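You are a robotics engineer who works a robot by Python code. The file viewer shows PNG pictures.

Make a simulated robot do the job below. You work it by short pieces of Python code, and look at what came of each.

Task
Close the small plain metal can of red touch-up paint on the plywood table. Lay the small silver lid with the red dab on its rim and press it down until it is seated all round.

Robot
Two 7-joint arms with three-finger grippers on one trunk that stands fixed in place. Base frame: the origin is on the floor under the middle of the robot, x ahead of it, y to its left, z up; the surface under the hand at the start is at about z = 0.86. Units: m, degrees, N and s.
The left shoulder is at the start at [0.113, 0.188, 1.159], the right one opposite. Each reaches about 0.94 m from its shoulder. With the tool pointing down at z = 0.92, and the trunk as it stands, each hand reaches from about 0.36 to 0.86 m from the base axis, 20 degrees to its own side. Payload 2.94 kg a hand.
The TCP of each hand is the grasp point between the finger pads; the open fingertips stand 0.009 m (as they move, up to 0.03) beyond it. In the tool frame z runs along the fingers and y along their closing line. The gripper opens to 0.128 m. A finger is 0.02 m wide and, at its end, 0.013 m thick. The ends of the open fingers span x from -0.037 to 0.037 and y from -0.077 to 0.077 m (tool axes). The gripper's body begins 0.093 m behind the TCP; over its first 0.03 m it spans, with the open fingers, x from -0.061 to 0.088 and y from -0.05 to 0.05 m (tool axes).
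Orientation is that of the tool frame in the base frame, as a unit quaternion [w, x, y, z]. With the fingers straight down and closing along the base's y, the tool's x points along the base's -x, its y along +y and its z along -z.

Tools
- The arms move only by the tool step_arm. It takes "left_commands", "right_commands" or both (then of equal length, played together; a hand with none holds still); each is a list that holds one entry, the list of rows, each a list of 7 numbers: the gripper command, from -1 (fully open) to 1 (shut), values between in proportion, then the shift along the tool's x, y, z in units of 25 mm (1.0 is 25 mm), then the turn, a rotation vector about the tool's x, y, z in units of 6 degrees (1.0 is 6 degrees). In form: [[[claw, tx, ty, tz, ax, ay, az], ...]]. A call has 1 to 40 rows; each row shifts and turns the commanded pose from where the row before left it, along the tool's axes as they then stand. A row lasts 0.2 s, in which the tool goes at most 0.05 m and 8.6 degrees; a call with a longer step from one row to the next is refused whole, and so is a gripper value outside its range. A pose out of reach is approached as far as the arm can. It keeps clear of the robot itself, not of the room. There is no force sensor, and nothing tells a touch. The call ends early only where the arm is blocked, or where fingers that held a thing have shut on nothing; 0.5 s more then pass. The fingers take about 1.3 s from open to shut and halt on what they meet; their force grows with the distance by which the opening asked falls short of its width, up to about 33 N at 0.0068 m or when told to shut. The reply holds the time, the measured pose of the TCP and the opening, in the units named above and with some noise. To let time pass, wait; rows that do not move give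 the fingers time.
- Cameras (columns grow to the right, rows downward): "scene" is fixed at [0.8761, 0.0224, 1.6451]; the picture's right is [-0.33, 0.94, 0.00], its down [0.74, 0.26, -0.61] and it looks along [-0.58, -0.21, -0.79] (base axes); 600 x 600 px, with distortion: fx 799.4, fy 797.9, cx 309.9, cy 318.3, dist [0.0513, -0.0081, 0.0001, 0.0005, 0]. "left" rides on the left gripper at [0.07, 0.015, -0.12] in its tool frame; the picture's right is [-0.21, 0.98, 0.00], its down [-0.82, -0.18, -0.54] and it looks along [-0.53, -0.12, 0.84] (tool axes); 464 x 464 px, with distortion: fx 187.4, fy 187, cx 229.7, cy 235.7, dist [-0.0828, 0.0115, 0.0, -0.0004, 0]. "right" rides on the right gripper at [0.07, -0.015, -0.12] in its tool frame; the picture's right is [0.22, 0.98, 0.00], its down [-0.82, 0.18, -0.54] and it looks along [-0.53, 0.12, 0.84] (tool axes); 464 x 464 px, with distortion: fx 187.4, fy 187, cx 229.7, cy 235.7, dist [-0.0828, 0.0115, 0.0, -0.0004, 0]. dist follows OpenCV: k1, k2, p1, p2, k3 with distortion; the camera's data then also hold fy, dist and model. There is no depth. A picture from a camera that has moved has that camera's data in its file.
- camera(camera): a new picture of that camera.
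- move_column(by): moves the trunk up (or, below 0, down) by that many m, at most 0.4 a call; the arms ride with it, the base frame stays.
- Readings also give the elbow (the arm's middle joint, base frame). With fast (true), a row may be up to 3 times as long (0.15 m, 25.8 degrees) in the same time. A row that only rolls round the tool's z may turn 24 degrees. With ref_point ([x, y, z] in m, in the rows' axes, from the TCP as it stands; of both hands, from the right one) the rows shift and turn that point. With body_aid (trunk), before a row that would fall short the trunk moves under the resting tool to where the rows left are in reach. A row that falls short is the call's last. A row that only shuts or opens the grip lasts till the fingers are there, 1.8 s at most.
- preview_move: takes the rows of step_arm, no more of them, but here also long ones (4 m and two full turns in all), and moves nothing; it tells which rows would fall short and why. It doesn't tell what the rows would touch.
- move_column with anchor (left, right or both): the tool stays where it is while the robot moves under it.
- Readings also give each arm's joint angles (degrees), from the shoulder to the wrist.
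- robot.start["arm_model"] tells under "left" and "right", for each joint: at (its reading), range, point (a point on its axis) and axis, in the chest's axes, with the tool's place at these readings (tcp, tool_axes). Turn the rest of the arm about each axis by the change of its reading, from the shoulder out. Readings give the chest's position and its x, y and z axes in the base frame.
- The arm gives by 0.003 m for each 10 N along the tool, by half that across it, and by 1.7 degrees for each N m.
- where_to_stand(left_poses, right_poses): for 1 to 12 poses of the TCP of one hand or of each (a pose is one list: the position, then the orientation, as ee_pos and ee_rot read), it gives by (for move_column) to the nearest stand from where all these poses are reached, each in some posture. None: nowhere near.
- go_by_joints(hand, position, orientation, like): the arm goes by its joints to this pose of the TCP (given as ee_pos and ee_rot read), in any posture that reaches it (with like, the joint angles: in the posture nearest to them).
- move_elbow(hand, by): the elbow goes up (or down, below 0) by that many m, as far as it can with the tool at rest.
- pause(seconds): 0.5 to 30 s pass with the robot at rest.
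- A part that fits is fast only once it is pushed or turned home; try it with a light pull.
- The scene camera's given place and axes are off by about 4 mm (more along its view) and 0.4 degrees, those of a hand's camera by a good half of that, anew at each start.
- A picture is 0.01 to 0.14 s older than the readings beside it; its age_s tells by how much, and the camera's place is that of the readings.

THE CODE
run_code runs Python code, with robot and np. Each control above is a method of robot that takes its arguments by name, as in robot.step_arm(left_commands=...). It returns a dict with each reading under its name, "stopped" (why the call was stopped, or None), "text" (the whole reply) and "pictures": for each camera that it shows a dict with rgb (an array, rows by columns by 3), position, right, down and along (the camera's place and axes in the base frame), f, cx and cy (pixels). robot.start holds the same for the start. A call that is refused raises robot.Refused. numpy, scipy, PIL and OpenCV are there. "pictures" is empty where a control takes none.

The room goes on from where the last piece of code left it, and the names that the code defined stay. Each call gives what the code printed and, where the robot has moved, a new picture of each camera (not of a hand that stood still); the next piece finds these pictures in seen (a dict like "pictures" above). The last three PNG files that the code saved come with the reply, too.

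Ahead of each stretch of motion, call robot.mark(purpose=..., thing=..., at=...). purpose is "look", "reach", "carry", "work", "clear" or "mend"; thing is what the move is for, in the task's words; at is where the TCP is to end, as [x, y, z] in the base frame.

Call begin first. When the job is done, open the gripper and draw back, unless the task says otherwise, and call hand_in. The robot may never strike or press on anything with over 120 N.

Request:
begin()

```text
The code runs in /workdir/runs/start0.
t: 0.0
left_ee_pos: [0.484, 0.0678, 1.2067]
left_ee_rot: [0.0, -0.001, 1.0, -0.001]
left_opening: 0.1277
left_joint angles: [134.1, 62.4, -54.7, 103.5, 117.7, -115.2, 81.1]
left_elbow: [0.4092, 0.3588, 1.287]
right_ee_pos: [0.3907, -0.2912, 1.1622]
right_ee_rot: [0.0, 0.0, 1.0, -0.001]
right_opening: 0.1279
right_joint angles: [50.5, 118.5, 14.7, 119.8, -50.6, 102.7, -132.4]
right_elbow: [0.1597, -0.5185, 1.308]
trunk travel left (down, up): [-0.355, 0.193]
chest position: [0.0647, 0.0005, 1.1486]
chest axes: [[0.8502, 0.0003, -0.5265], [-0.0004, 1.0, 0.0], [0.5265, 0.0002, 0.8502]]
at 0 s; pictures: scene, right, left
```

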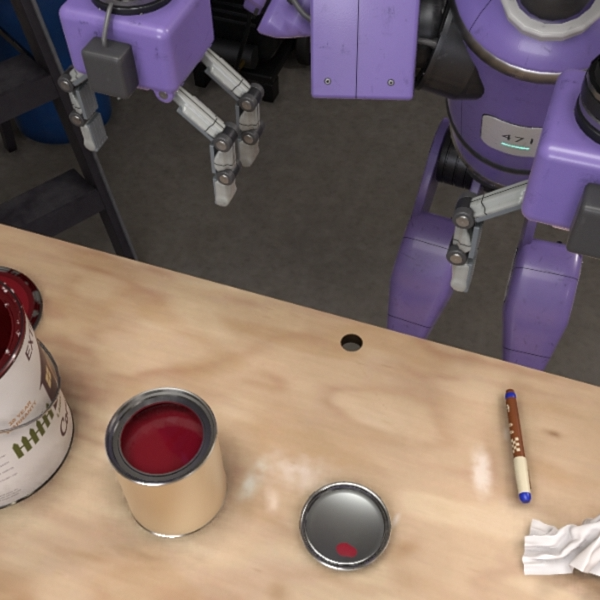

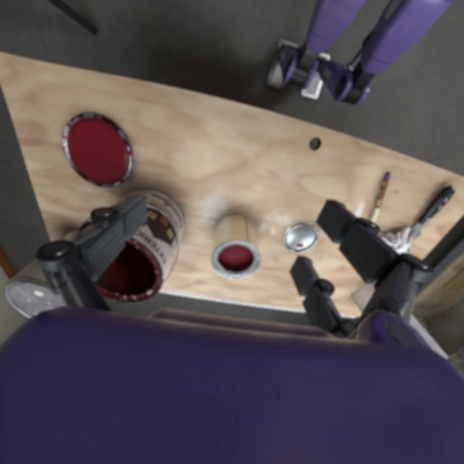

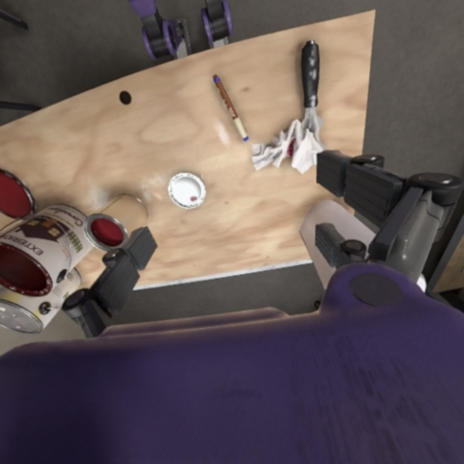

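```python
import cv2, json
from PIL import Image
S=robot.start
print(S.keys())
for k,p in S['pictures'].items():
    print(k,{a:(b if a!='rgb' else b.shape) for a,b in p.items()})
print(S['arm_model'])
def crop(img,box,s,name):
    im=Image.fromarray(img).crop(box); im=im.resize((im.width*s,im.height*s),Image.BICUBIC); im.save(name)
P=S['pictures']
crop(P['scene']['rgb'],(90,370,250,550),6,'a.png')
crop(P['scene']['rgb'],(285,465,405,585),8,'b.png')
crop(P['right']['rgb'],(190,190,340,300),7,'c.png')
```

```text
dict_keys(['stopped', 'text', 't', 'left_ee_pos', 'left_ee_rot', 'left_opening', 'left_joint angles', 'left_elbow', 'right_ee_pos', 'right_ee_rot', 'right_opening', 'right_joint angles', 'right_elbow', 'trunk travel left (down, up)', 'chest position', 'chest axes', 'pictures', 'arm_model'])
scene {'position': array([0.8761, 0.0224, 1.6451]), 'right': array([-0.3339,  0.9426,  0.    ]), 'down': array([ 0.7436,  0.2634, -0.6146]), 'along': array([-0.5793, -0.2052, -0.7889]), 'f': 799.4, 'cx': 309.9, 'cy': 318.3, 'fy': 797.9, 'dist': array([ 0.0513, -0.0081,  0.0001,  0.0005,  0.    ]), 'model': 'radial', 'age_s': 0.062, 'rgb': (600, 600, 3)}
right {'position': array([ 0.3223, -0.3062,  1.2806]), 'right': array([-0.2155,  0.9765,  0.0016]), 'down': array([0.8219, 0.1804, 0.5404]), 'along': array([ 0.5274,  0.1177, -0.8414]), 'f': 187.4, 'cx': 229.7, 'cy': 235.7, 'fy': 187.0, 'dist': array([-0.0828,  0.0115,  0.    , -0.0004,  0.    ]), 'model': 'radial', 'age_s': 0.049, 'rgb': (464, 464, 3)}
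left {'position': array([0.4148, 0.0826, 1.3253]), 'right': array([ 0.2134,  0.977 , -0.0018]), 'down': array([ 0.822 , -0.1785,  0.541 ]), 'along': array([ 0.5282, -0.1168, -0.8411]), 'f': 187.4, 'cx': 229.7, 'cy': 235.7, 'fy': 187.0, 'dist': array([-0.0828,  0.0115,  0.    , -0.0004,  0.    ]), 'model': 'radial', 'age_s': 0.055, 'rgb': (464, 464, 3)}
{'left': {'at': [134.07, 62.44, -54.71, 103.47, 117.73, -115.17, 81.08], 'range': [[-66.0, 170.0], [-23.0, 147.0], [-147.0, 147.0], [2.0, 144.0], [-164.0, 164.0], [-115.0, 115.0], [-172.0, 172.0]], 'point': [[0.02, 0.1256, 0.0], [0.0355, 0.1878, 0.0349], [0.0907, 0.2461, 0.1089], [0.2201, 0.3573, 0.3007], [0.2245, 0.2717, 0.3728], [0.2008, 0.0676, 0.4727], [0.2298, 0.0676, 0.4259]], 'axis': [[0.0, -0.9553, -0.2955], [-0.6955, -0.2123, 0.6864], [-0.5059, -0.5338, -0.6776], [0.8625, -0.2996, -0.4079], [0.1035, 0.8934, -0.4372], [-0.8398, -0.157, -0.5197], [-0.5264, 0.0011, 0.8503]], 'slides': [False, False, False, False, False, False, False], 'tcp': [0.3261, 0.0674, 0.2703], 'tool_axes': [[-0.8503, -0.002, -0.5264], [-0.0011, 1.0, -0.002], [0.5264, -0.0011, -0.8503]]}, 'right': {'at': [50.52, 118.55, 14.67, 119.81, -50.58, 102.73, -132.41], 'range': [[-66.0, 170.0], [-23.0, 147.0], [-147.0, 147.0], [2.0, 144.0], [-164.0, 164.0], [-115.0, 115.0], [-172.0, 172.0]], 'point': [[0.02, -0.1256, 0.0], [0.0366, -0.1963, 0.0075], [0.0201, -0.2945, 0.0522], [-0.0054, -0.5139, 0.1831], [0.0447, -0.4559, 0.2647], [0.1459, -0.2913, 0.3866], [0.1748, -0.2913, 0.3399]], 'axis': [[0.0, -0.9553, 0.2955], [-0.6359, -0.2281, -0.7373], [-0.152, -0.8996, 0.4093], [-0.8931, 0.3024, 0.3331], [0.443, 0.7205, 0.5336], [-0.6279, 0.6741, -0.389], [0.5266, -0.0001, -0.8501]], 'slides': [False, False, False, False, False, False, False], 'tcp': [0.2712,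 -0.2913, 0.1843], 'tool_axes': [[-0.8501, -0.0004, -0.5266], [-0.0003, 1.0, -0.0003], [0.5266, -0.0001, -0.8501]]}}
at 0 s; pictures: a.png, b.png, c.png
```

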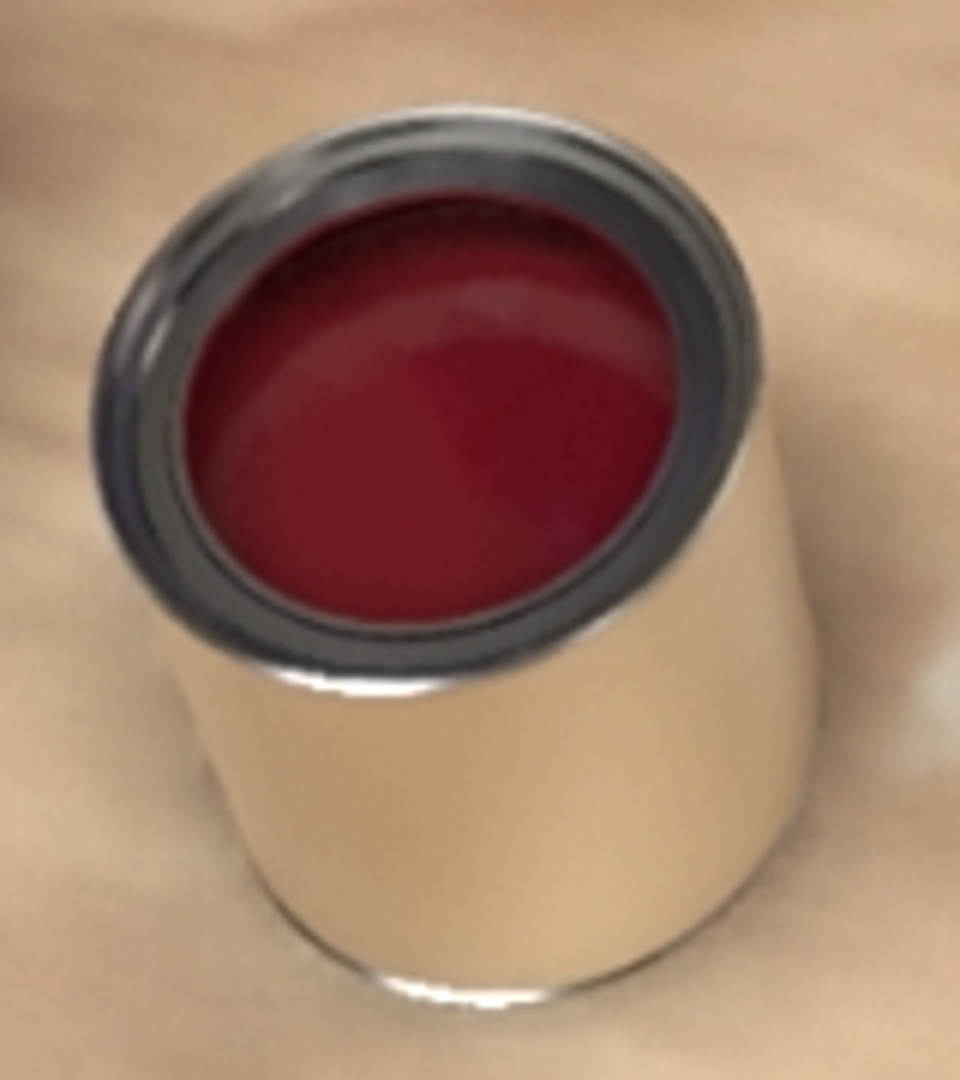

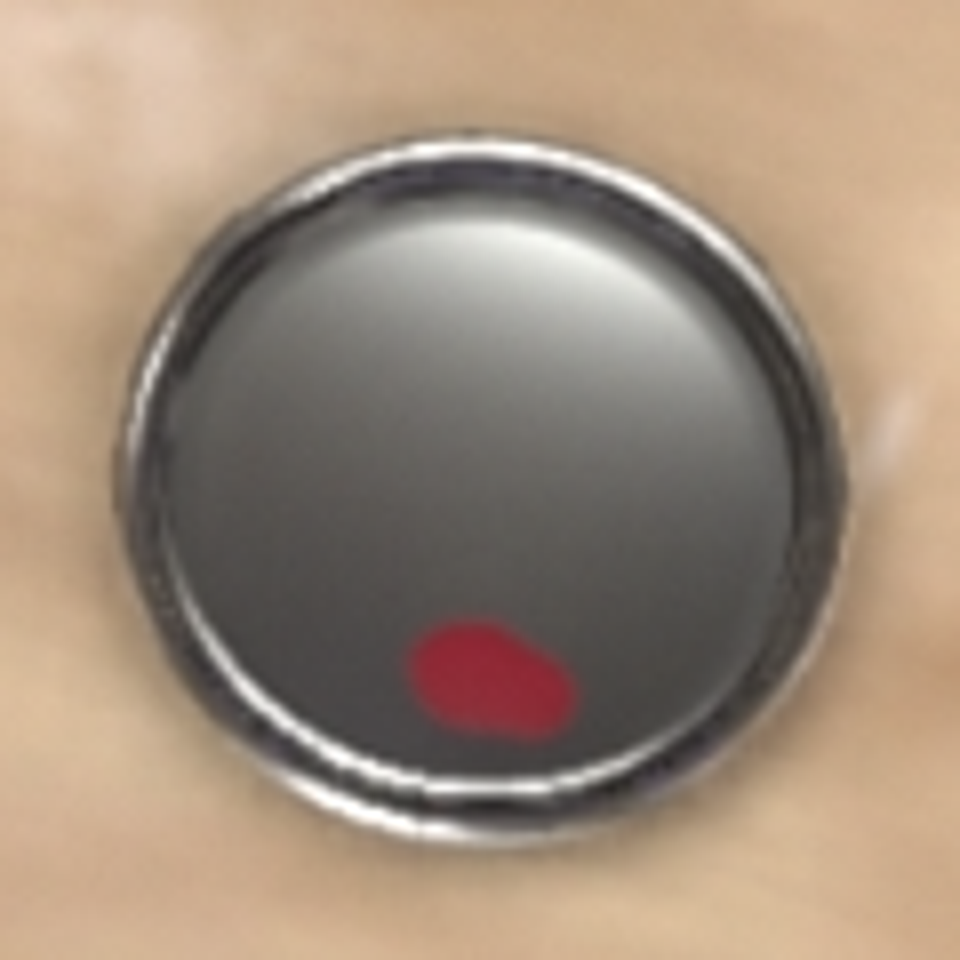

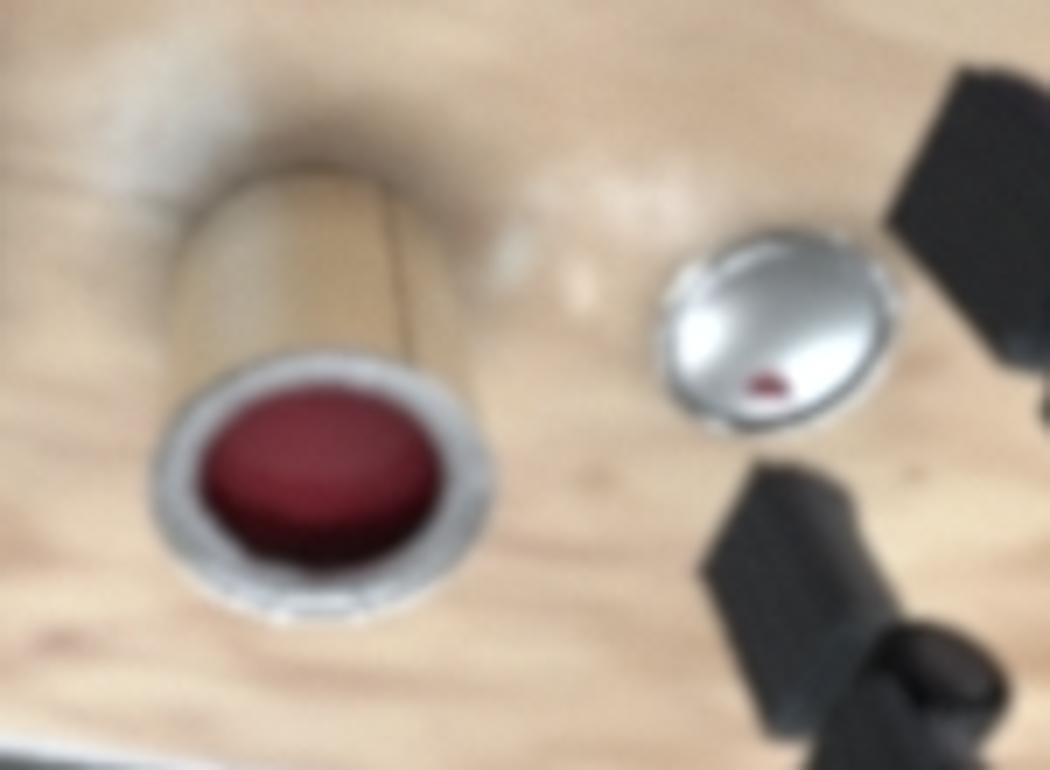

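```python
from scipy.optimize import least_squares
from scipy.spatial.transform import Rotation as Rot
from scipy.ndimage import map_coordinates
def K(p): return np.array([[p['f'],0,p['cx']],[0,p['fy'],p['cy']],[0,0,1]])
def Rm(p): return np.array([p['right'],p['down'],p['along']])
def proj(p,X):
    X=np.atleast_2d(np.array(X,float)); Xc=(X-p['position'])@Rm(p).T
    return cv2.projectPoints(Xc,np.zeros(3),np.zeros(3),K(p),np.array(p['dist'],float))[0].reshape(-1,2)
def ray(p,uv):
    uv=np.array(uv,float).reshape(-1,1,2)
    n=cv2.undistortPointsIter(uv,K(p),np.array(p['dist'],float),None,None,(3,100,1e-10)).reshape(-1,2)
    d=np.c_[n,np.ones(len(n))]@Rm(p); return d/np.linalg.norm(d,axis=1)[:,None]
def onz(p,uv,z):
    d=ray(p,uv); t=(z-p['position'][2])/d[:,2]; return p['position']+d*t[:,None]
def tri(obs):
    A=np.zeros((3,3));b=np.zeros(3)
    for p,uv in obs:
        d=ray(p,uv)[0];M=np.eye(3)-np.outer(d,d);A+=M;b+=M@p['position']
    X=np.linalg.solve(A,b); return X,[ (proj(p,X)[0]-uv).round(1) for p,uv in obs]
# averaged pictures
def avg(cam,n=6):
    ps=[robot.camera(camera=cam)['pictures'][cam] for i in range(n)]
    q=dict(ps[0]); q['rgb']=np.mean([p['rgb'].astype(float) for p in ps],0).round().astype(np.uint8)
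    for k in ['position','right','down','along']: q[k]=np.mean([p[k] for p in ps],0)
    return q
P0={c:avg(c) for c in ['scene','left','right']}
for c in P0: print(c,P0[c]['position'],P0[c]['along'])
crop(P0['left']['rgb'],(70,150,220,270),7,'a.png')
crop(P0['right']['rgb'],(190,190,340,300),7,'c.png')
crop(P0['scene']['rgb'],(0,0,600,600),2,'b.png')
def cen(p,box,f):
    x0,y0,x1,y1=box; im=p['rgb'][y0:y1,x0:x1].astype(float); m=f(im); ys,xs=np.nonzero(m); return np.array([xs.mean()+x0,ys.mean()+y0])
red=lambda im:(im[...,0]-im[...,1]>35)&(im[...,2]>im[...,1]-5)
dark=lambda im:im.sum(2)<330
ob=[(P0['scene'],cen(P0['scene'],(330,535,365,562),red)),(P0['left'],cen(P0['left'],(186,192,200,205),red)),(P0['right'],cen(P0['right'],(293,240,305,249),red))]
print([o[1] for o in ob],tri(ob))
ob=[(P0['scene'],cen(P0['scene'],(335,330,368,356),dark)),(P0['left'],cen(P0['left'],(115,88,136,108),dark)),(P0['right'],cen(P0['right'],(306,135,324,153),dark))]
print([o[1] for o in ob],tri(ob))
```

```text
scene [0.8761 0.0224 1.6451] [-0.5793 -0.2052 -0.7889]
left [0.4148 0.0826 1.3253] [ 0.5282 -0.1168 -0.8411]
right [ 0.3223 -0.3062  1.2806] [ 0.5274  0.1177 -0.8414]
code2:33: RuntimeWarning: Mean of empty slice.
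  x0,y0,x1,y1=box; im=p['rgb'][y0:y1,x0:x1].astype(float); m=f(im); ys,xs=np.nonzero(m); return np.array([xs.mean()+x0,ys.mean()+y0])
numpy/_core/_methods.py:144: RuntimeWarning: invalid value encountered in scalar divide
  ret = ret.dtype.type(ret / rcount)
[array([345.90725806, 549.6733871 ]), array([193.  , 198.25]), array([nan, nan])] (array([nan, nan, nan]), [array([nan, nan]), array([nan, nan]), array([nan, nan])])
[array([351.13592233, 342.10355987]), array([124.76821192,  97.25165563]), array([314.73333333, 143.42962963])] (array([ 0.32210337, -0.12268274,  0.86316325]), [array([-1.4,  1.3]), array([-0.2,  0.1]), array([ 1.2, -0.6])])
at 0 s; pictures: a.png, c.png, b.png
```

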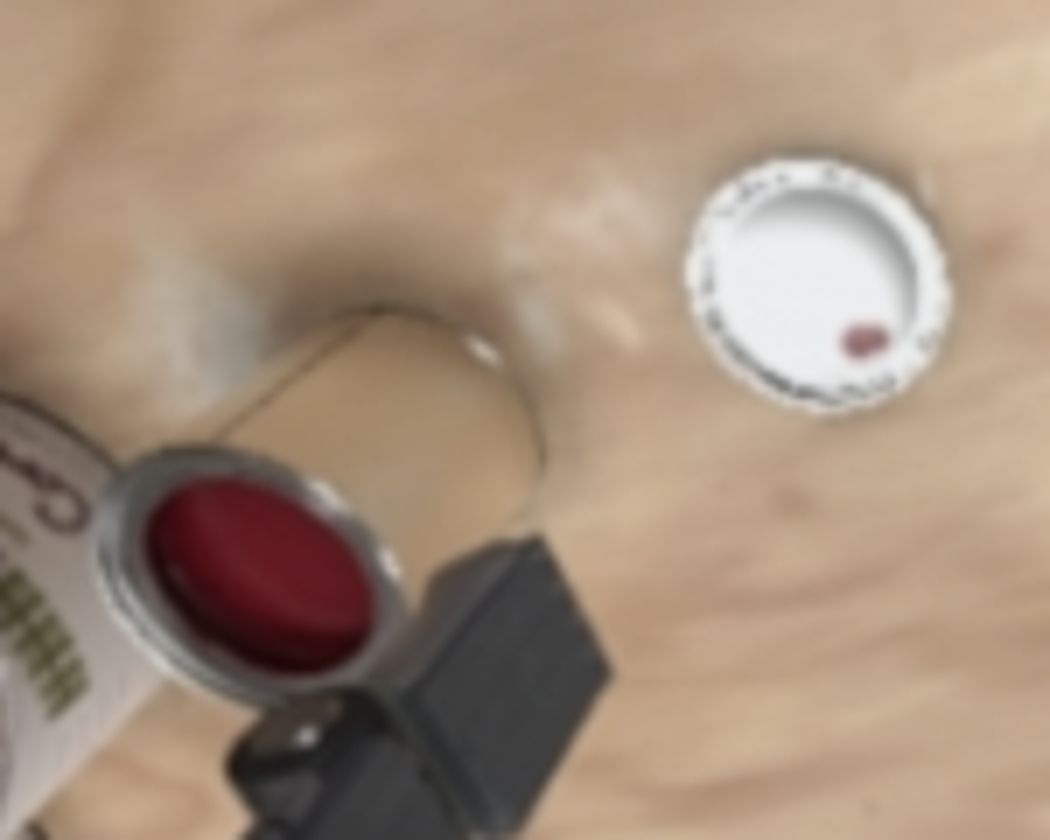

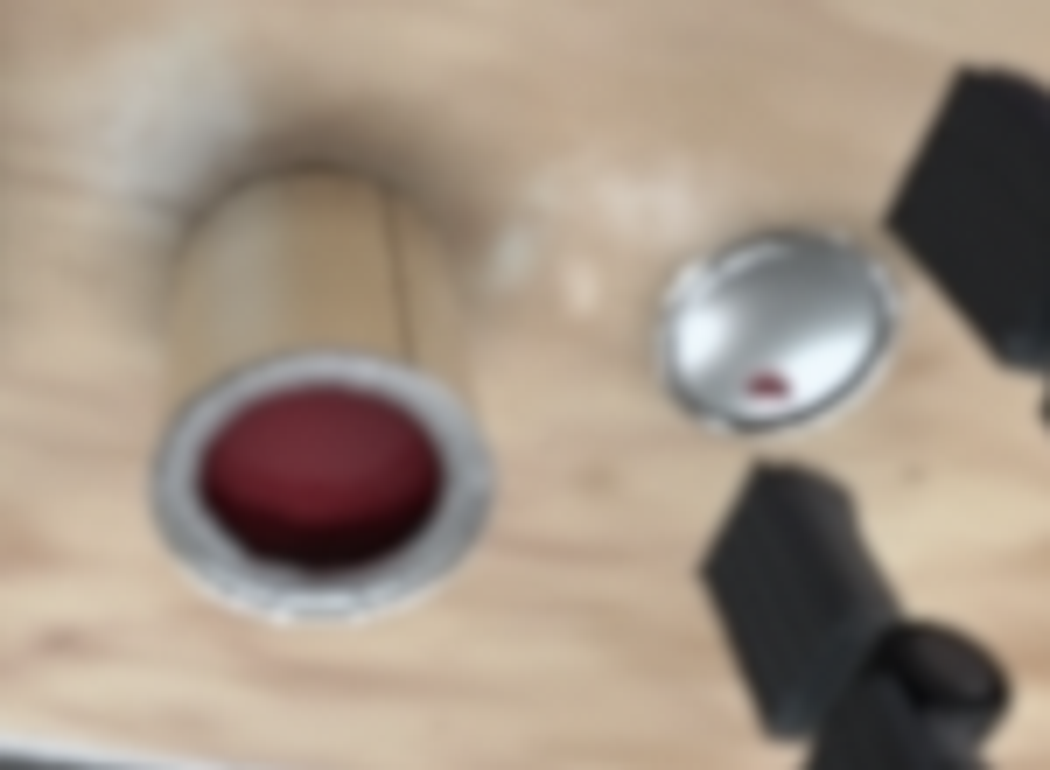

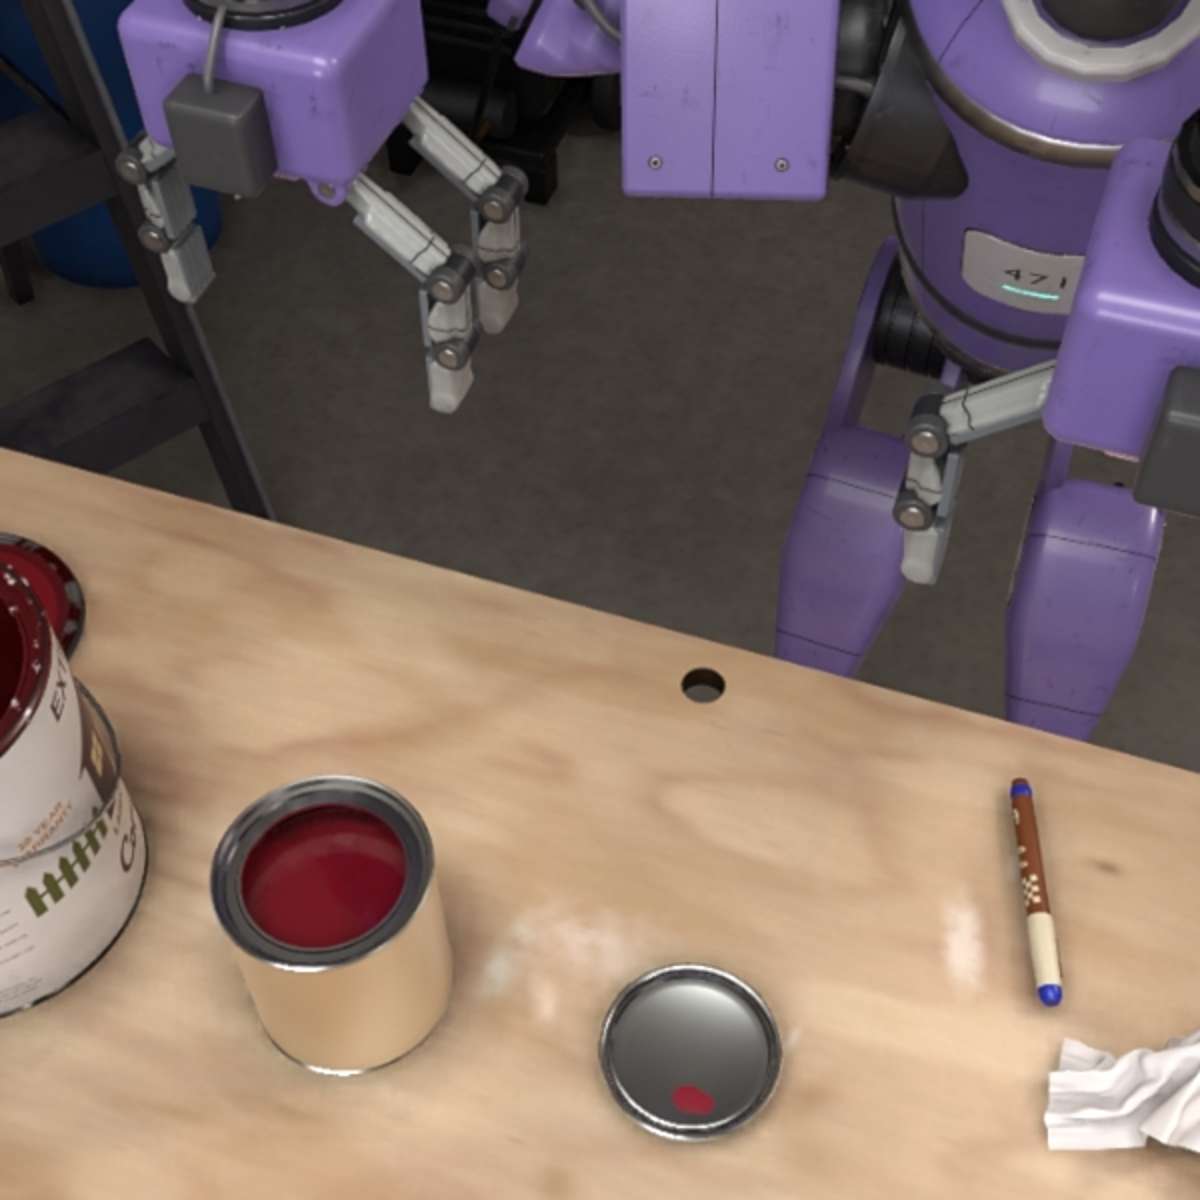

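```python
def px(o,s,pts): return np.array(o)+(np.array(pts,float)+.5)/s-.5
def fitc(obs,x0,fixz=None):
    def r(x):
        z=x[2] if fixz is None else fixz
        return np.concatenate([np.linalg.norm(onz(p,uv,z)[:,:2]-x[:2],axis=1)-x[3] for p,uv in obs])
    s=least_squares(r,x0); return s.x.round(4),np.std(s.fun).round(5)
sc,le,ri=P0['scene'],P0['left'],P0['right']
can_o=[(sc,px((90,370),6,[(460,101),(600,128),(700,215),(755,320),(762,380),(735,480),(640,595),(500,678),(370,697),(250,670),(150,590),(97,480),(92,400),(130,290),(200,205),(320,130)])),
 (ri,px((190,190),7,[(320,350),(430,385),(492,480),(440,580),(320,622),(200,575),(152,485),(200,395)])),
 (le,px((70,150),7,[(200,444),(320,482),(400,575),(240,700),(150,650),(96,540),(125,470)]))]
can_i=[(sc,px((90,370),6,[(460,190),(580,215),(660,300),(680,380),(650,480),(560,575),(400,622),(280,590),(200,500),(183,420),(215,320),(320,225)])),
 (ri,px((190,190),7,[(320,383),(410,412),(444,475),(410,540),(320,573),(230,540),(198,475),(235,410)])),
 (le,px((70,150),7,[(220,477),(320,520),(374,610),(300,674),(200,630),(146,540)]))]
lid_o=[(sc,px((285,465),8,[(470,130),(640,168),(780,290),(848,480),(810,660),(680,795),(490,848),(310,808),(170,680),(113,490),(150,330),(280,187)])),
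 (ri,px((190,190),7,[(795,228),(870,250),(902,310),(860,390),(760,436),(685,410),(658,345),(700,265)])),
 (le,px((70,150),7,[(805,157),(905,198),(953,295),(915,385),(830,415),(735,372),(686,275),(722,188)]))]
for n,o,x0 in [('can_o',can_o,[.5,-.25,.95,.05]),('can_i',can_i,[.5,-.25,.95,.04]),('lid',lid_o,[.5,-.05,.87,.04])]:
    print(n,fitc(o,x0))
    for a,b in [(0,1),(0,2),(1,2)]: print('   ',a,b,fitc([o[a],o[b]],x0))
    z=fitc(o,x0)[0][2]
    for a in range(3): print('   single',a,fitc([o[a]],x0,z))
can_b=[(sc,px((90,370),6,[(270,905),(330,955),(400,990),(490,1008),(600,987),(700,935)])),(le,px((70,150),7,[(375,307),(440,318),(495,350),(530,400),(545,460)])),(ri,px((190,190),7,[(310,165),(240,180),(380,178),(195,225)]))]
print(fitc(can_b,[.55,-.25,.86,.05]))
print(tri([(sc,(345.9,549.7)),(le,px((70,150),7,(865,341))),(ri,px((190,190),7,(768,386)))]))
print(tri([(sc,(524.5,497)),(le,(245.5,139))]))
```

```text
can_o (array([ 0.5665, -0.2374,  0.9806,  0.0518]), np.float64(0.00129))
    0 1 (array([ 0.5665, -0.2375,  0.981 ,  0.0519]), np.float64(0.00134))
    0 2 (array([ 0.5662, -0.2367,  0.981 ,  0.0521]), np.float64(0.00085))
    1 2 (array([ 0.568 , -0.2383,  0.9791,  0.0515]), np.float64(0.00116))
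   single 0 (array([ 0.5659, -0.237 ,  0.95  ,  0.0525]), np.float64(0.00063))
   single 1 (array([ 0.5675, -0.2389,  0.9542,  0.051 ]), np.float64(0.00106))
   single 2 (array([ 0.5664, -0.2368,  1.0228,  0.0515]), np.float64(0.00077))
can_i (array([ 0.5659, -0.2379,  0.9755,  0.0377]), np.float64(0.00147))
    0 1 (array([ 0.5657, -0.238 ,  0.9757,  0.038 ]), np.float64(0.00146))
    0 2 (array([ 0.5657, -0.2367,  0.9764,  0.0381]), np.float64(0.00113))
    1 2 (array([ 0.5676, -0.239 ,  0.9738,  0.037 ]), np.float64(0.00077))
   single 0 (array([ 0.5651, -0.2372,  1.0857,  0.0388]), np.float64(0.00022))
   single 1 (array([ 0.5666, -0.2395,  0.95  ,  0.0367]), np.float64(0.00032))
   single 2 (array([ 0.5663, -0.2374,  0.95  ,  0.0369]), np.float64(0.00098))
lid (array([ 0.5465, -0.0589,  0.8668,  0.0477]), np.float64(0.00165))
    0 1 (array([ 0.5458, -0.0586,  0.8659,  0.0475]), np.float64(0.00163))
    0 2 (array([ 0.5469, -0.0572,  0.8711,  0.0477]), np.float64(0.00074))
    1 2 (array([ 0.5483, -0.0599,  0.8644,  0.048 ]), np.float64(0.00097))
   single 0 (array([ 0.5452, -0.0571,  0.842 ,  0.0477]), np.float64(0.00056))
   single 1 (array([ 0.5467, -0.0612,  0.8984,  0.047 ]), np.float64(0.00071))
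   single 2 (array([ 0.5479, -0.0592,  0.8693,  0.0485]), np.float64(0.00045))
(array([ 0.5669, -0.2379,  0.8593,  0.0508]), np.float64(0.00068))
(array([ 0.57075818, -0.05024691,  0.86272777]), [array([-2.7,  1.1]), array([-0. , -0.1]), array([ 1.1, -0.2])])
(array([0.45918993, 0.10825464, 0.87777409]), [array([-1. , -0.3]), array([ 0.5, -0.1])])
at 0 s; pictures: none, as the robot has not moved
```

```python
crop(sc['rgb'],(40,20,280,220),5,'a.png')
crop(ri['rgb'],(0,130,464,380),3,'b.png')
crop(sc['rgb'],(430,160,560,310),7,'c.png')
def onx(p,uv,x):
    d=ray(p,uv); t=(x-p['position'][0])/d[:,0]; return p['position']+d*t[:,None]
T=np.array(S['right_ee_pos'])
print((onx(sc,px((0,0),2,[(330,190),(443,286),(451,355),(432,405),(455,412)]),T[0]+0.04)-T).round(4))
print(fitc([(ri,[(162,272),(150,295),(128,301),(105,294),(150,250),(135,241)]),(le,[(0,238),(25,247),(45,267),(52,286),(40,295),(15,290)]),(sc,[(8,284),(22,305),(26,330),(18,355),(2,377)])],[.56,-.45,1.05,.08]))
```

```text
[[0.04   0.0383 0.1041]
 [0.04   0.0818 0.07  ]
 [0.04   0.0819 0.034 ]
 [0.04   0.0701 0.002 ]
 [0.04   0.0807 0.0013]]
(array([ 0.5774, -0.4577,  1.0444,  0.0874]), np.float64(0.00356))
at 0 s; pictures: a.png, b.png, c.png
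```

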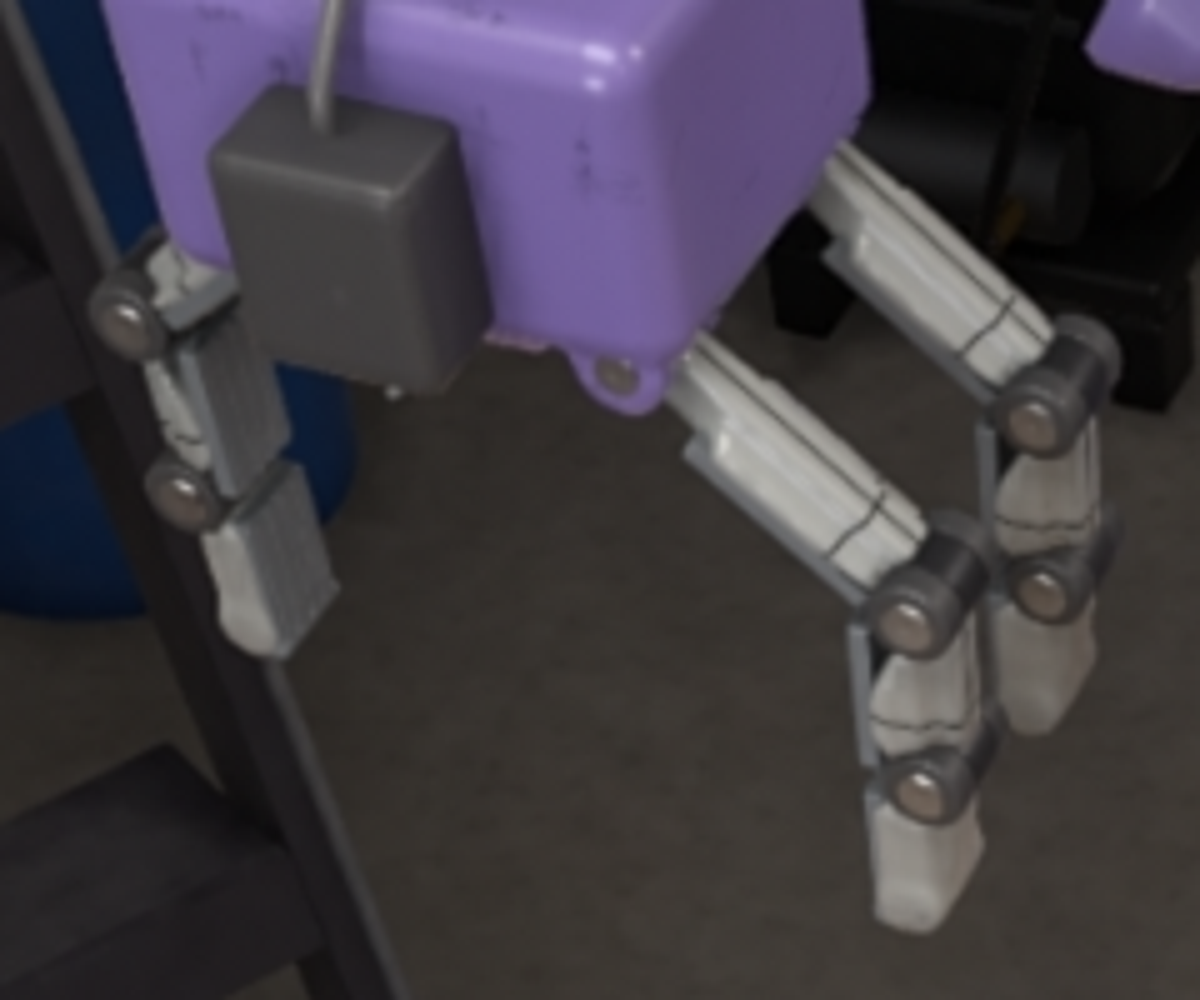

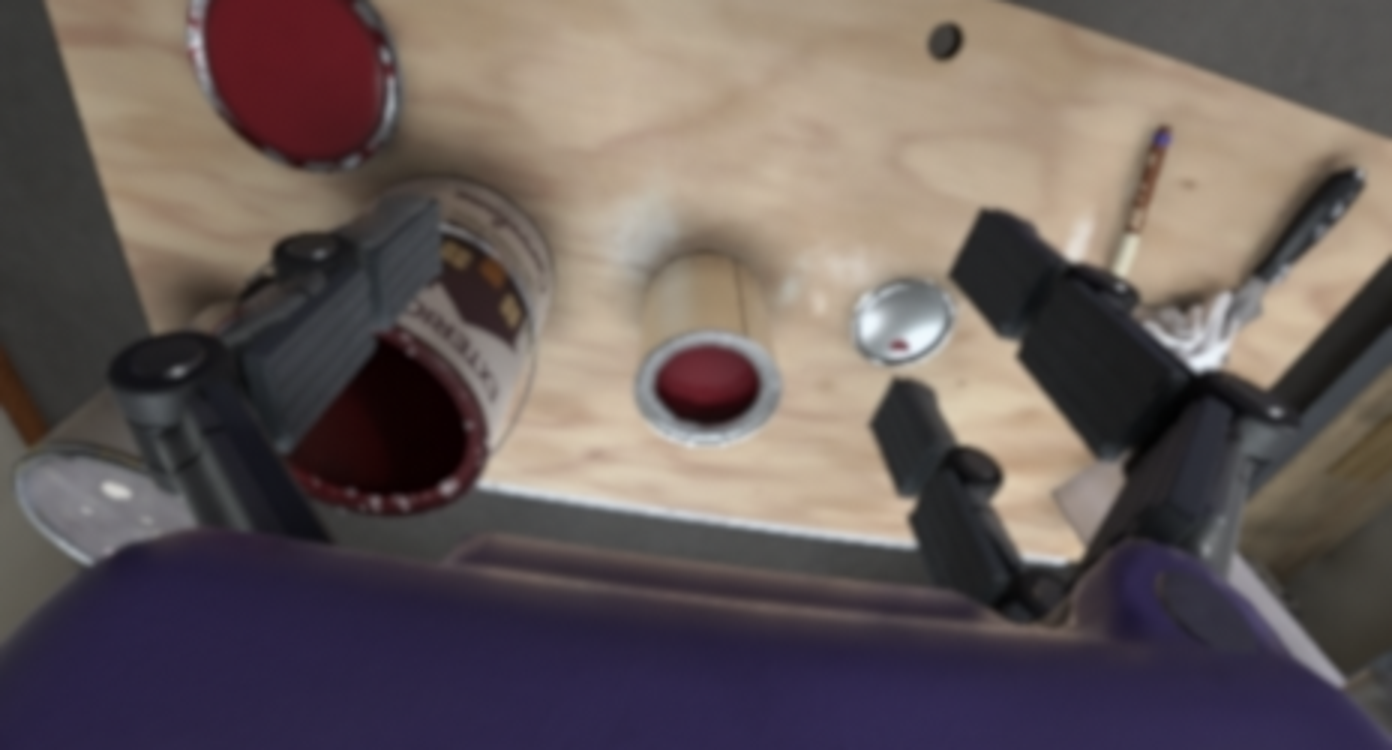

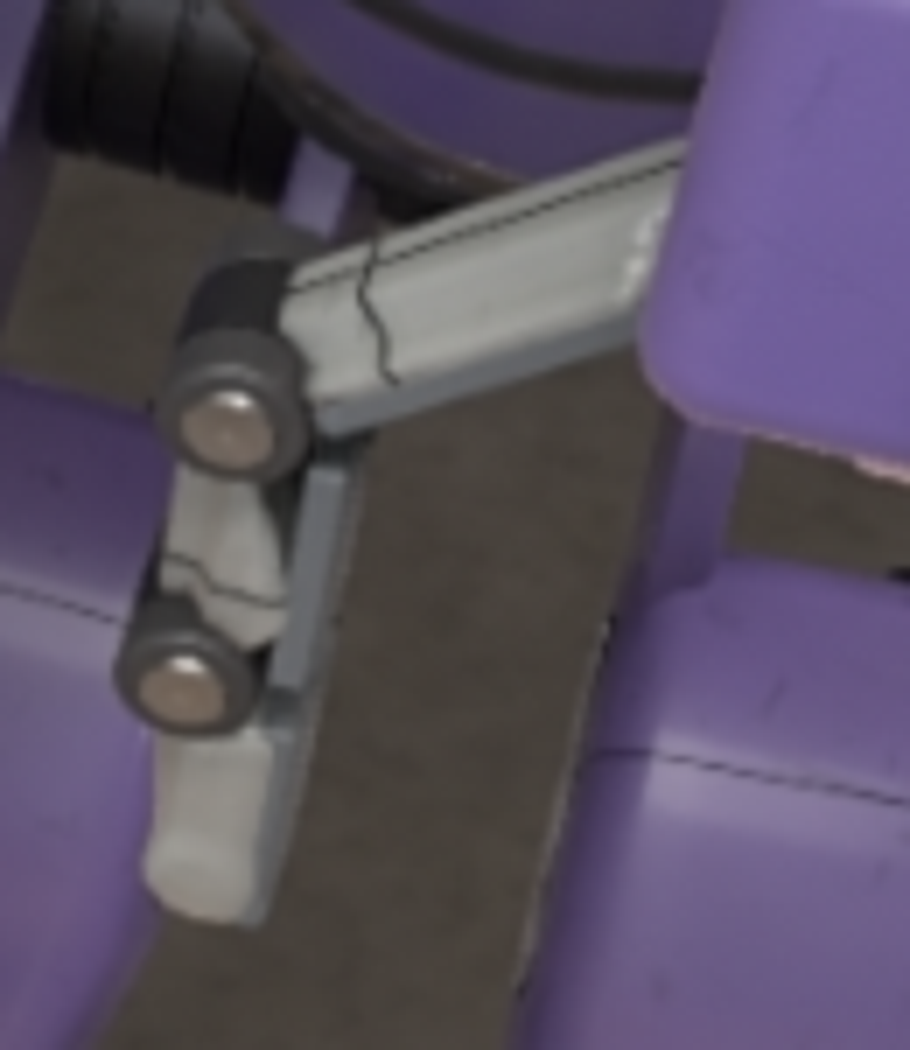

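```python
RD=np.diag([-1.,1,-1])
def q2R(q): return Rot.from_quat([q[1],q[2],q[3],q[0]]).as_matrix()
def g(w): return float(np.clip(1-2*w/0.128,-1,1))
def mkrows(p0,R0,pts,gs,R1=None):
    rows=[];p=np.array(p0,float);R=R0.copy();n=len(pts)
    rv=np.zeros(3) if R1 is None else Rot.from_matrix(R0.T@R1).as_rotvec()/n
    if np.isscalar(gs): gs=[gs]*n
    for q,c in zip(pts,gs):
        d=R.T@(np.array(q)-p)/0.025
        rows.append([float(c),*map(float,d),*map(float,np.degrees(rv)/6)])
        p=np.array(q,float);R=R@Rot.from_rotvec(rv).as_matrix()
    return rows
def ease(n): t=np.arange(1,n+1)/n; return t*t*(3-2*t)
def line(a,b,n): a=np.array(a,float);b=np.array(b,float); return [a+(b-a)*s for s in ease(n)]
p0=np.array(S['left_ee_pos']);R0=q2R(S['left_ee_rot'])
rows=mkrows(p0,R0,[(0.547,-0.0605,0.925),(0.547,-0.0605,0.885),(0.55,-0.08,1.04),(0.5665,-0.239,1.04),(0.5665,-0.239,0.985),(0.61,-0.28,0.985)],g(0.108))
print(robot.preview_move(left_commands=[rows])['text'])
```

```text
every row is in reach
at 0 s; pictures: scene
```

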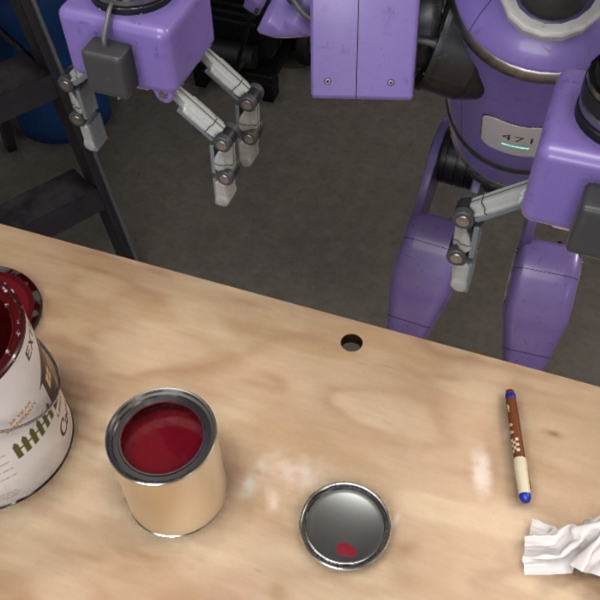

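```python
tgt=np.array([0.547,-0.0605,0.925])
robot.mark(purpose="reach",thing="small silver lid with the red dab",at=tgt.tolist())
r=robot.step_arm(left_commands=[mkrows(p0,R0,line(p0,tgt,12),g(0.108),RD)])
print(r['text']); cmd=tgt.copy()
P1={c:avg(c) for c in ['scene','left','right']}; r1=r
crop(P1['left']['rgb'],(82,130,382,350),4,'a.png')
crop(P1['scene']['rgb'],(250,420,450,600),6,'b.png')
crop(P1['right']['rgb'],(190,190,340,300),7,'c.png')
```

```text
t: 2.8
left_ee_pos: [0.5473, -0.0603, 0.9246]
left_ee_rot: [-0.001, -0.001, 1.0, 0.0]
left_opening: 0.108
left_joint angles: [118.5, 43.6, -76.0, 99.4, 92.4, -88.7, 82.1]
left_elbow: [0.468, 0.2666, 1.1701]
right_ee_pos: [0.3906, -0.2912, 1.1622]
right_ee_rot: [0.0, 0.0, 1.0, -0.001]
right_opening: 0.1279
right_joint angles: [50.4, 118.6, 14.7, 119.8, -50.6, 102.7, -132.5]
right_elbow: [0.1597, -0.5185, 1.308]
left joints allow a turn about the tool's z of: [250.0, -90.0]
trunk travel left (down, up): [-0.355, 0.193]
chest position: [0.0647, 0.0005, 1.1486]
chest axes: [[0.8502, 0.0, -0.5265], [0.0, 1.0, 0.0], [0.5265, 0.0, 0.8502]]
at 3 s; pictures: scene, left, a.png, b.png, c.png
```

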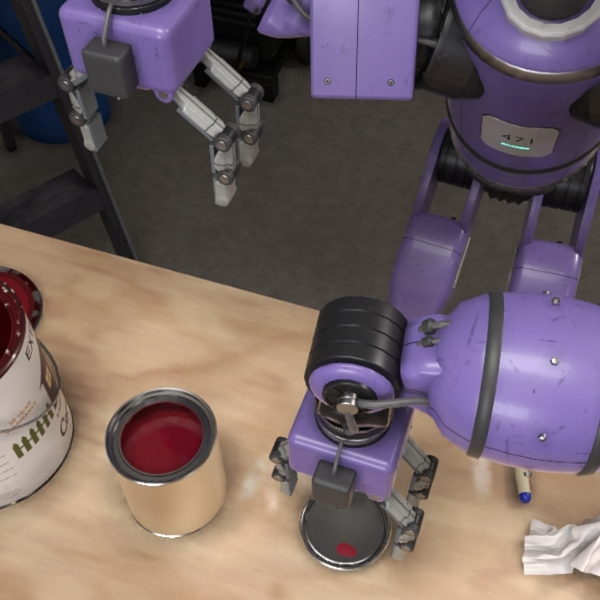

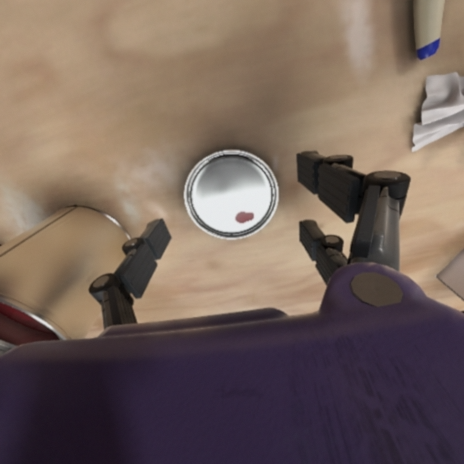

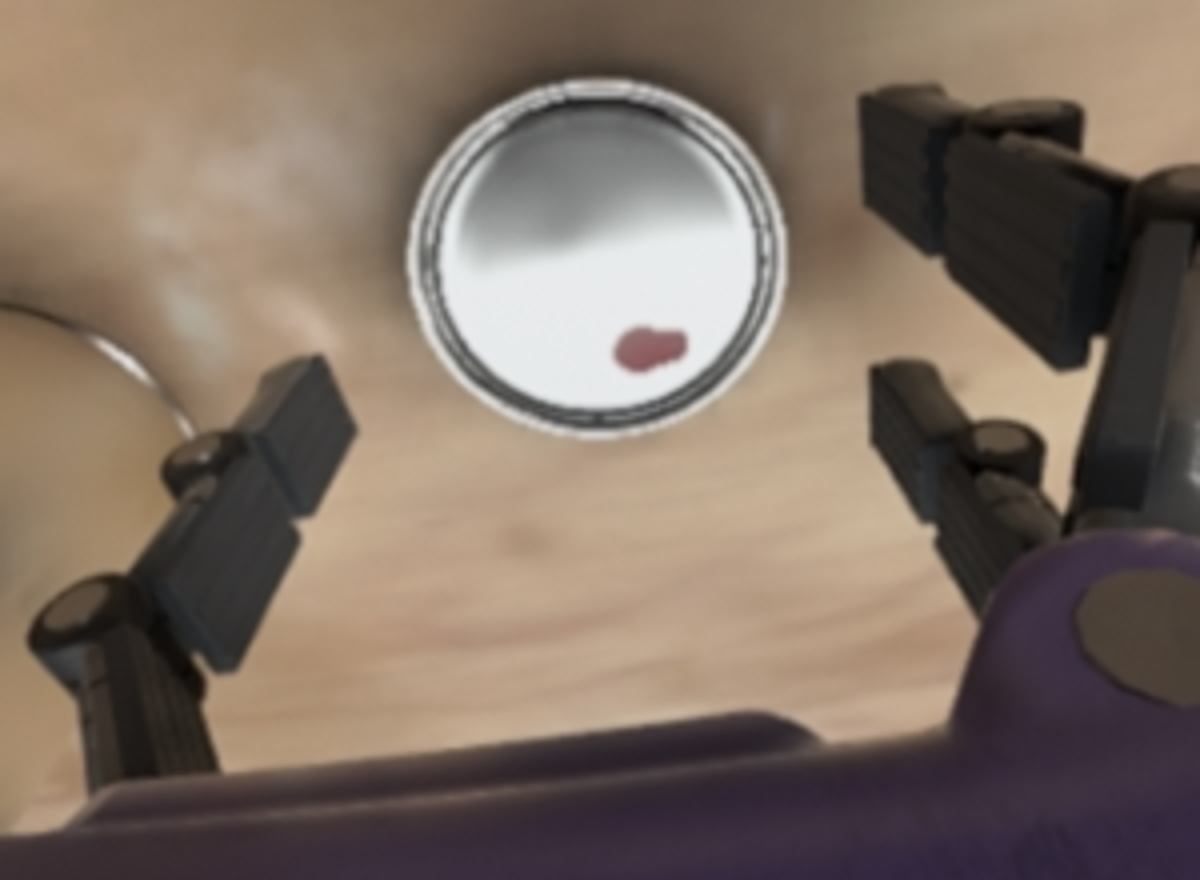

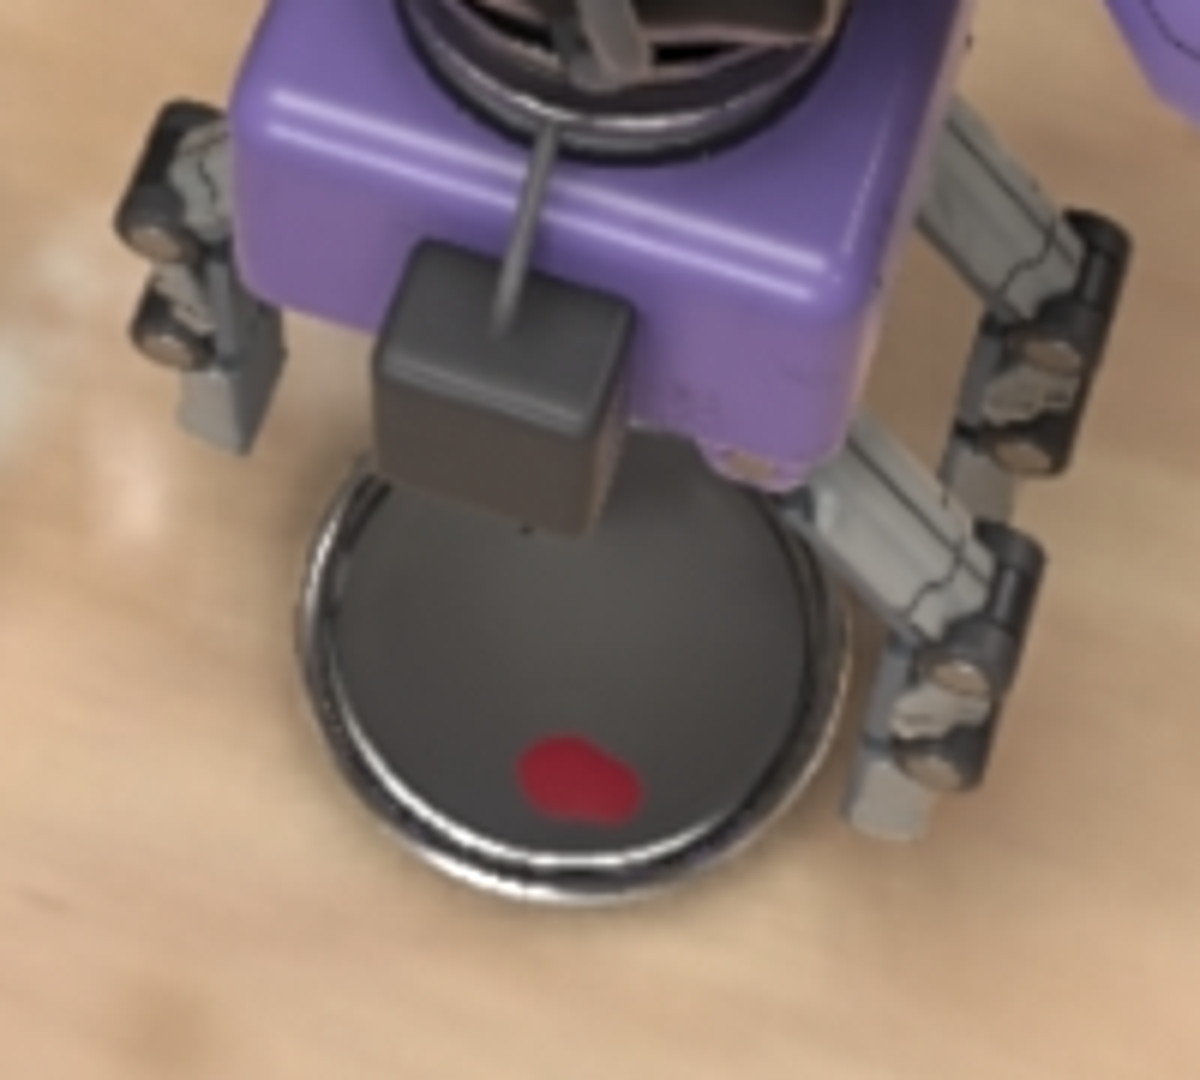

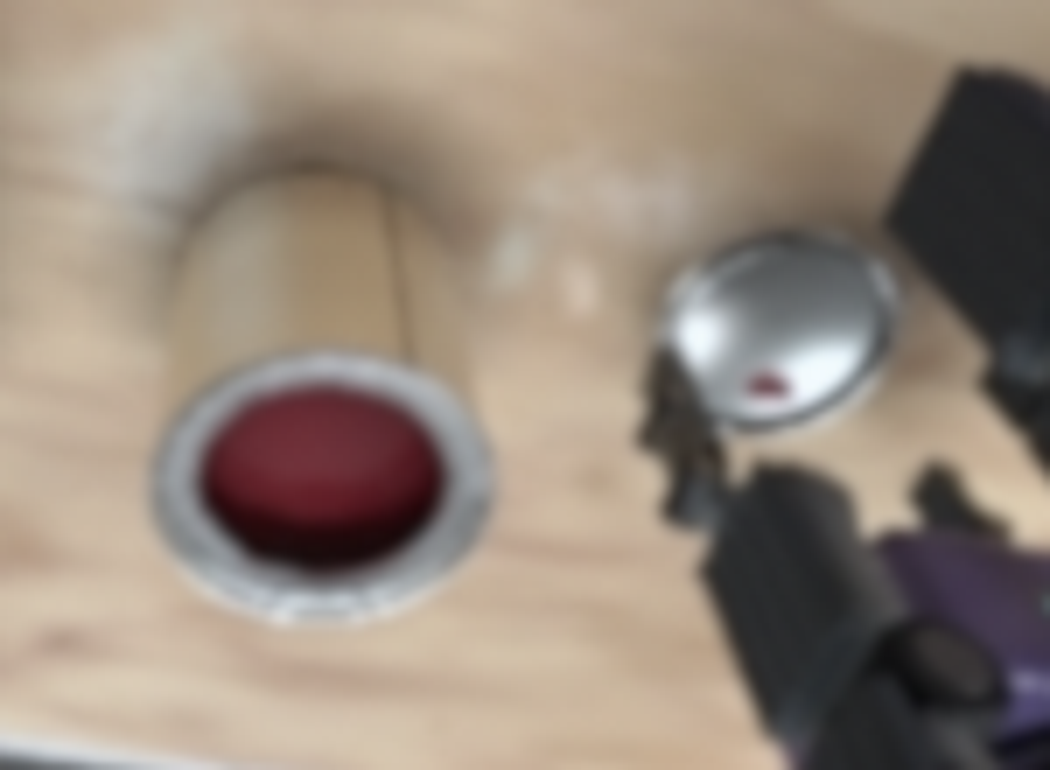

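```python
crop(P0['left']['rgb'],(82,130,382,350),4,'a.png')
l1=P1['left']
def edgepts(p,c,R,z,angs,w=0.004,sign=0,ch=None):
    im=p['rgb'].astype(float)
    im=im[...,2] if ch is None else ch(im)
    out=[]
    for a in np.radians(angs):
        rs=np.linspace(R-w,R+w,81)
        X=np.c_[c[0]+rs*np.cos(a),c[1]+rs*np.sin(a),np.full(81,z)]
        uv=proj(p,X); v=map_coordinates(im,[uv[:,1],uv[:,0]],order=3)
        d=np.gradient(v); d=np.abs(d) if sign==0 else d*sign
        out.append(uv[np.argmax(d)])
    return np.array(out)
lid1=px((82,130),4,[(600,77),(700,107),(765,175),(789,260),(765,345),(700,410),(600,439),(500,413),(435,350),(406,260),(432,175),(500,107)])
for z in [.862,.865,.868,.871]: print(z,fitc([(l1,lid1)],[.55,-.06,.87,.047],z),fitc([lid_o[0]],[.55,-.06,.87,.047],z),fitc([lid_o[2]],[.55,-.06,.87,.047],z))
dab1=cen(l1,(230,205,260,228),lambda im:im[...,0]-im[...,1]>25)
print(dab1,tri([(sc,(345.9,549.7)),(le,px((70,150),7,(865,341))),(l1,dab1)]))
def ortho(p,z,x0,x1,y0,y1,res=0.0005):
    xs=np.arange(x0,x1,res);ys=np.arange(y0,y1,res)
    X,Y=np.meshgrid(xs,ys,indexing='ij');uv=proj(p,np.c_[X.ravel(),Y.ravel(),np.full(X.size,z)]).astype(np.float32)
    return cv2.remap(p['rgb'],uv[:,0].reshape(X.shape),uv[:,1].reshape(X.shape),cv2.INTER_CUBIC)
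oo=[ortho(p,.86,.35,.68,-.3,.15,.0007) for p in (sc,le,l1,ri)]
Image.fromarray(np.vstack([np.hstack(oo[:2]),np.hstack(oo[2:])])).save('b.png')
crop(P1['left']['rgb'],(172,140,292,250),9,'c.png')
```

```text
0.862 (array([ 0.5488, -0.0587,  0.8621,  0.0489]), np.float64(0.00028)) (array([ 0.5432, -0.0576,  0.8709,  0.048 ]), np.float64(0.00056)) (array([ 0.5493, -0.0607,  0.866 ,  0.049 ]), np.float64(0.00046))
0.865 (array([ 0.5476, -0.0585,  0.862 ,  0.0481]), np.float64(0.00028)) (array([ 0.5445, -0.0573,  0.8705,  0.0478]), np.float64(0.00056)) (array([ 0.5484, -0.0598, -0.1621,  0.0487]), np.float64(0.00045))
0.868 (array([ 0.5464, -0.0583,  0.87  ,  0.0473]), np.float64(0.00027)) (array([ 0.5457, -0.057 ,  0.8707,  0.0476]), np.float64(0.00056)) (array([ 0.5476, -0.0588,  0.87  ,  0.0484]), np.float64(0.00045))
0.871 (array([ 0.5452, -0.058 ,  0.87  ,  0.0465]), np.float64(0.00027)) (array([ 0.547 , -0.0567,  0.87  ,  0.0474]), np.float64(0.00055)) (array([ 0.5467, -0.0579,  0.87  ,  0.048 ]), np.float64(0.00045))
[243.74045802 216.94656489] (array([ 0.56974209, -0.04886137,  0.86522694]), [array([-1. , -0.4]), array([ 0.2, -0.2]), array([0.6, 0.3])])
at 3 s; pictures: a.png, b.png, c.png
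```

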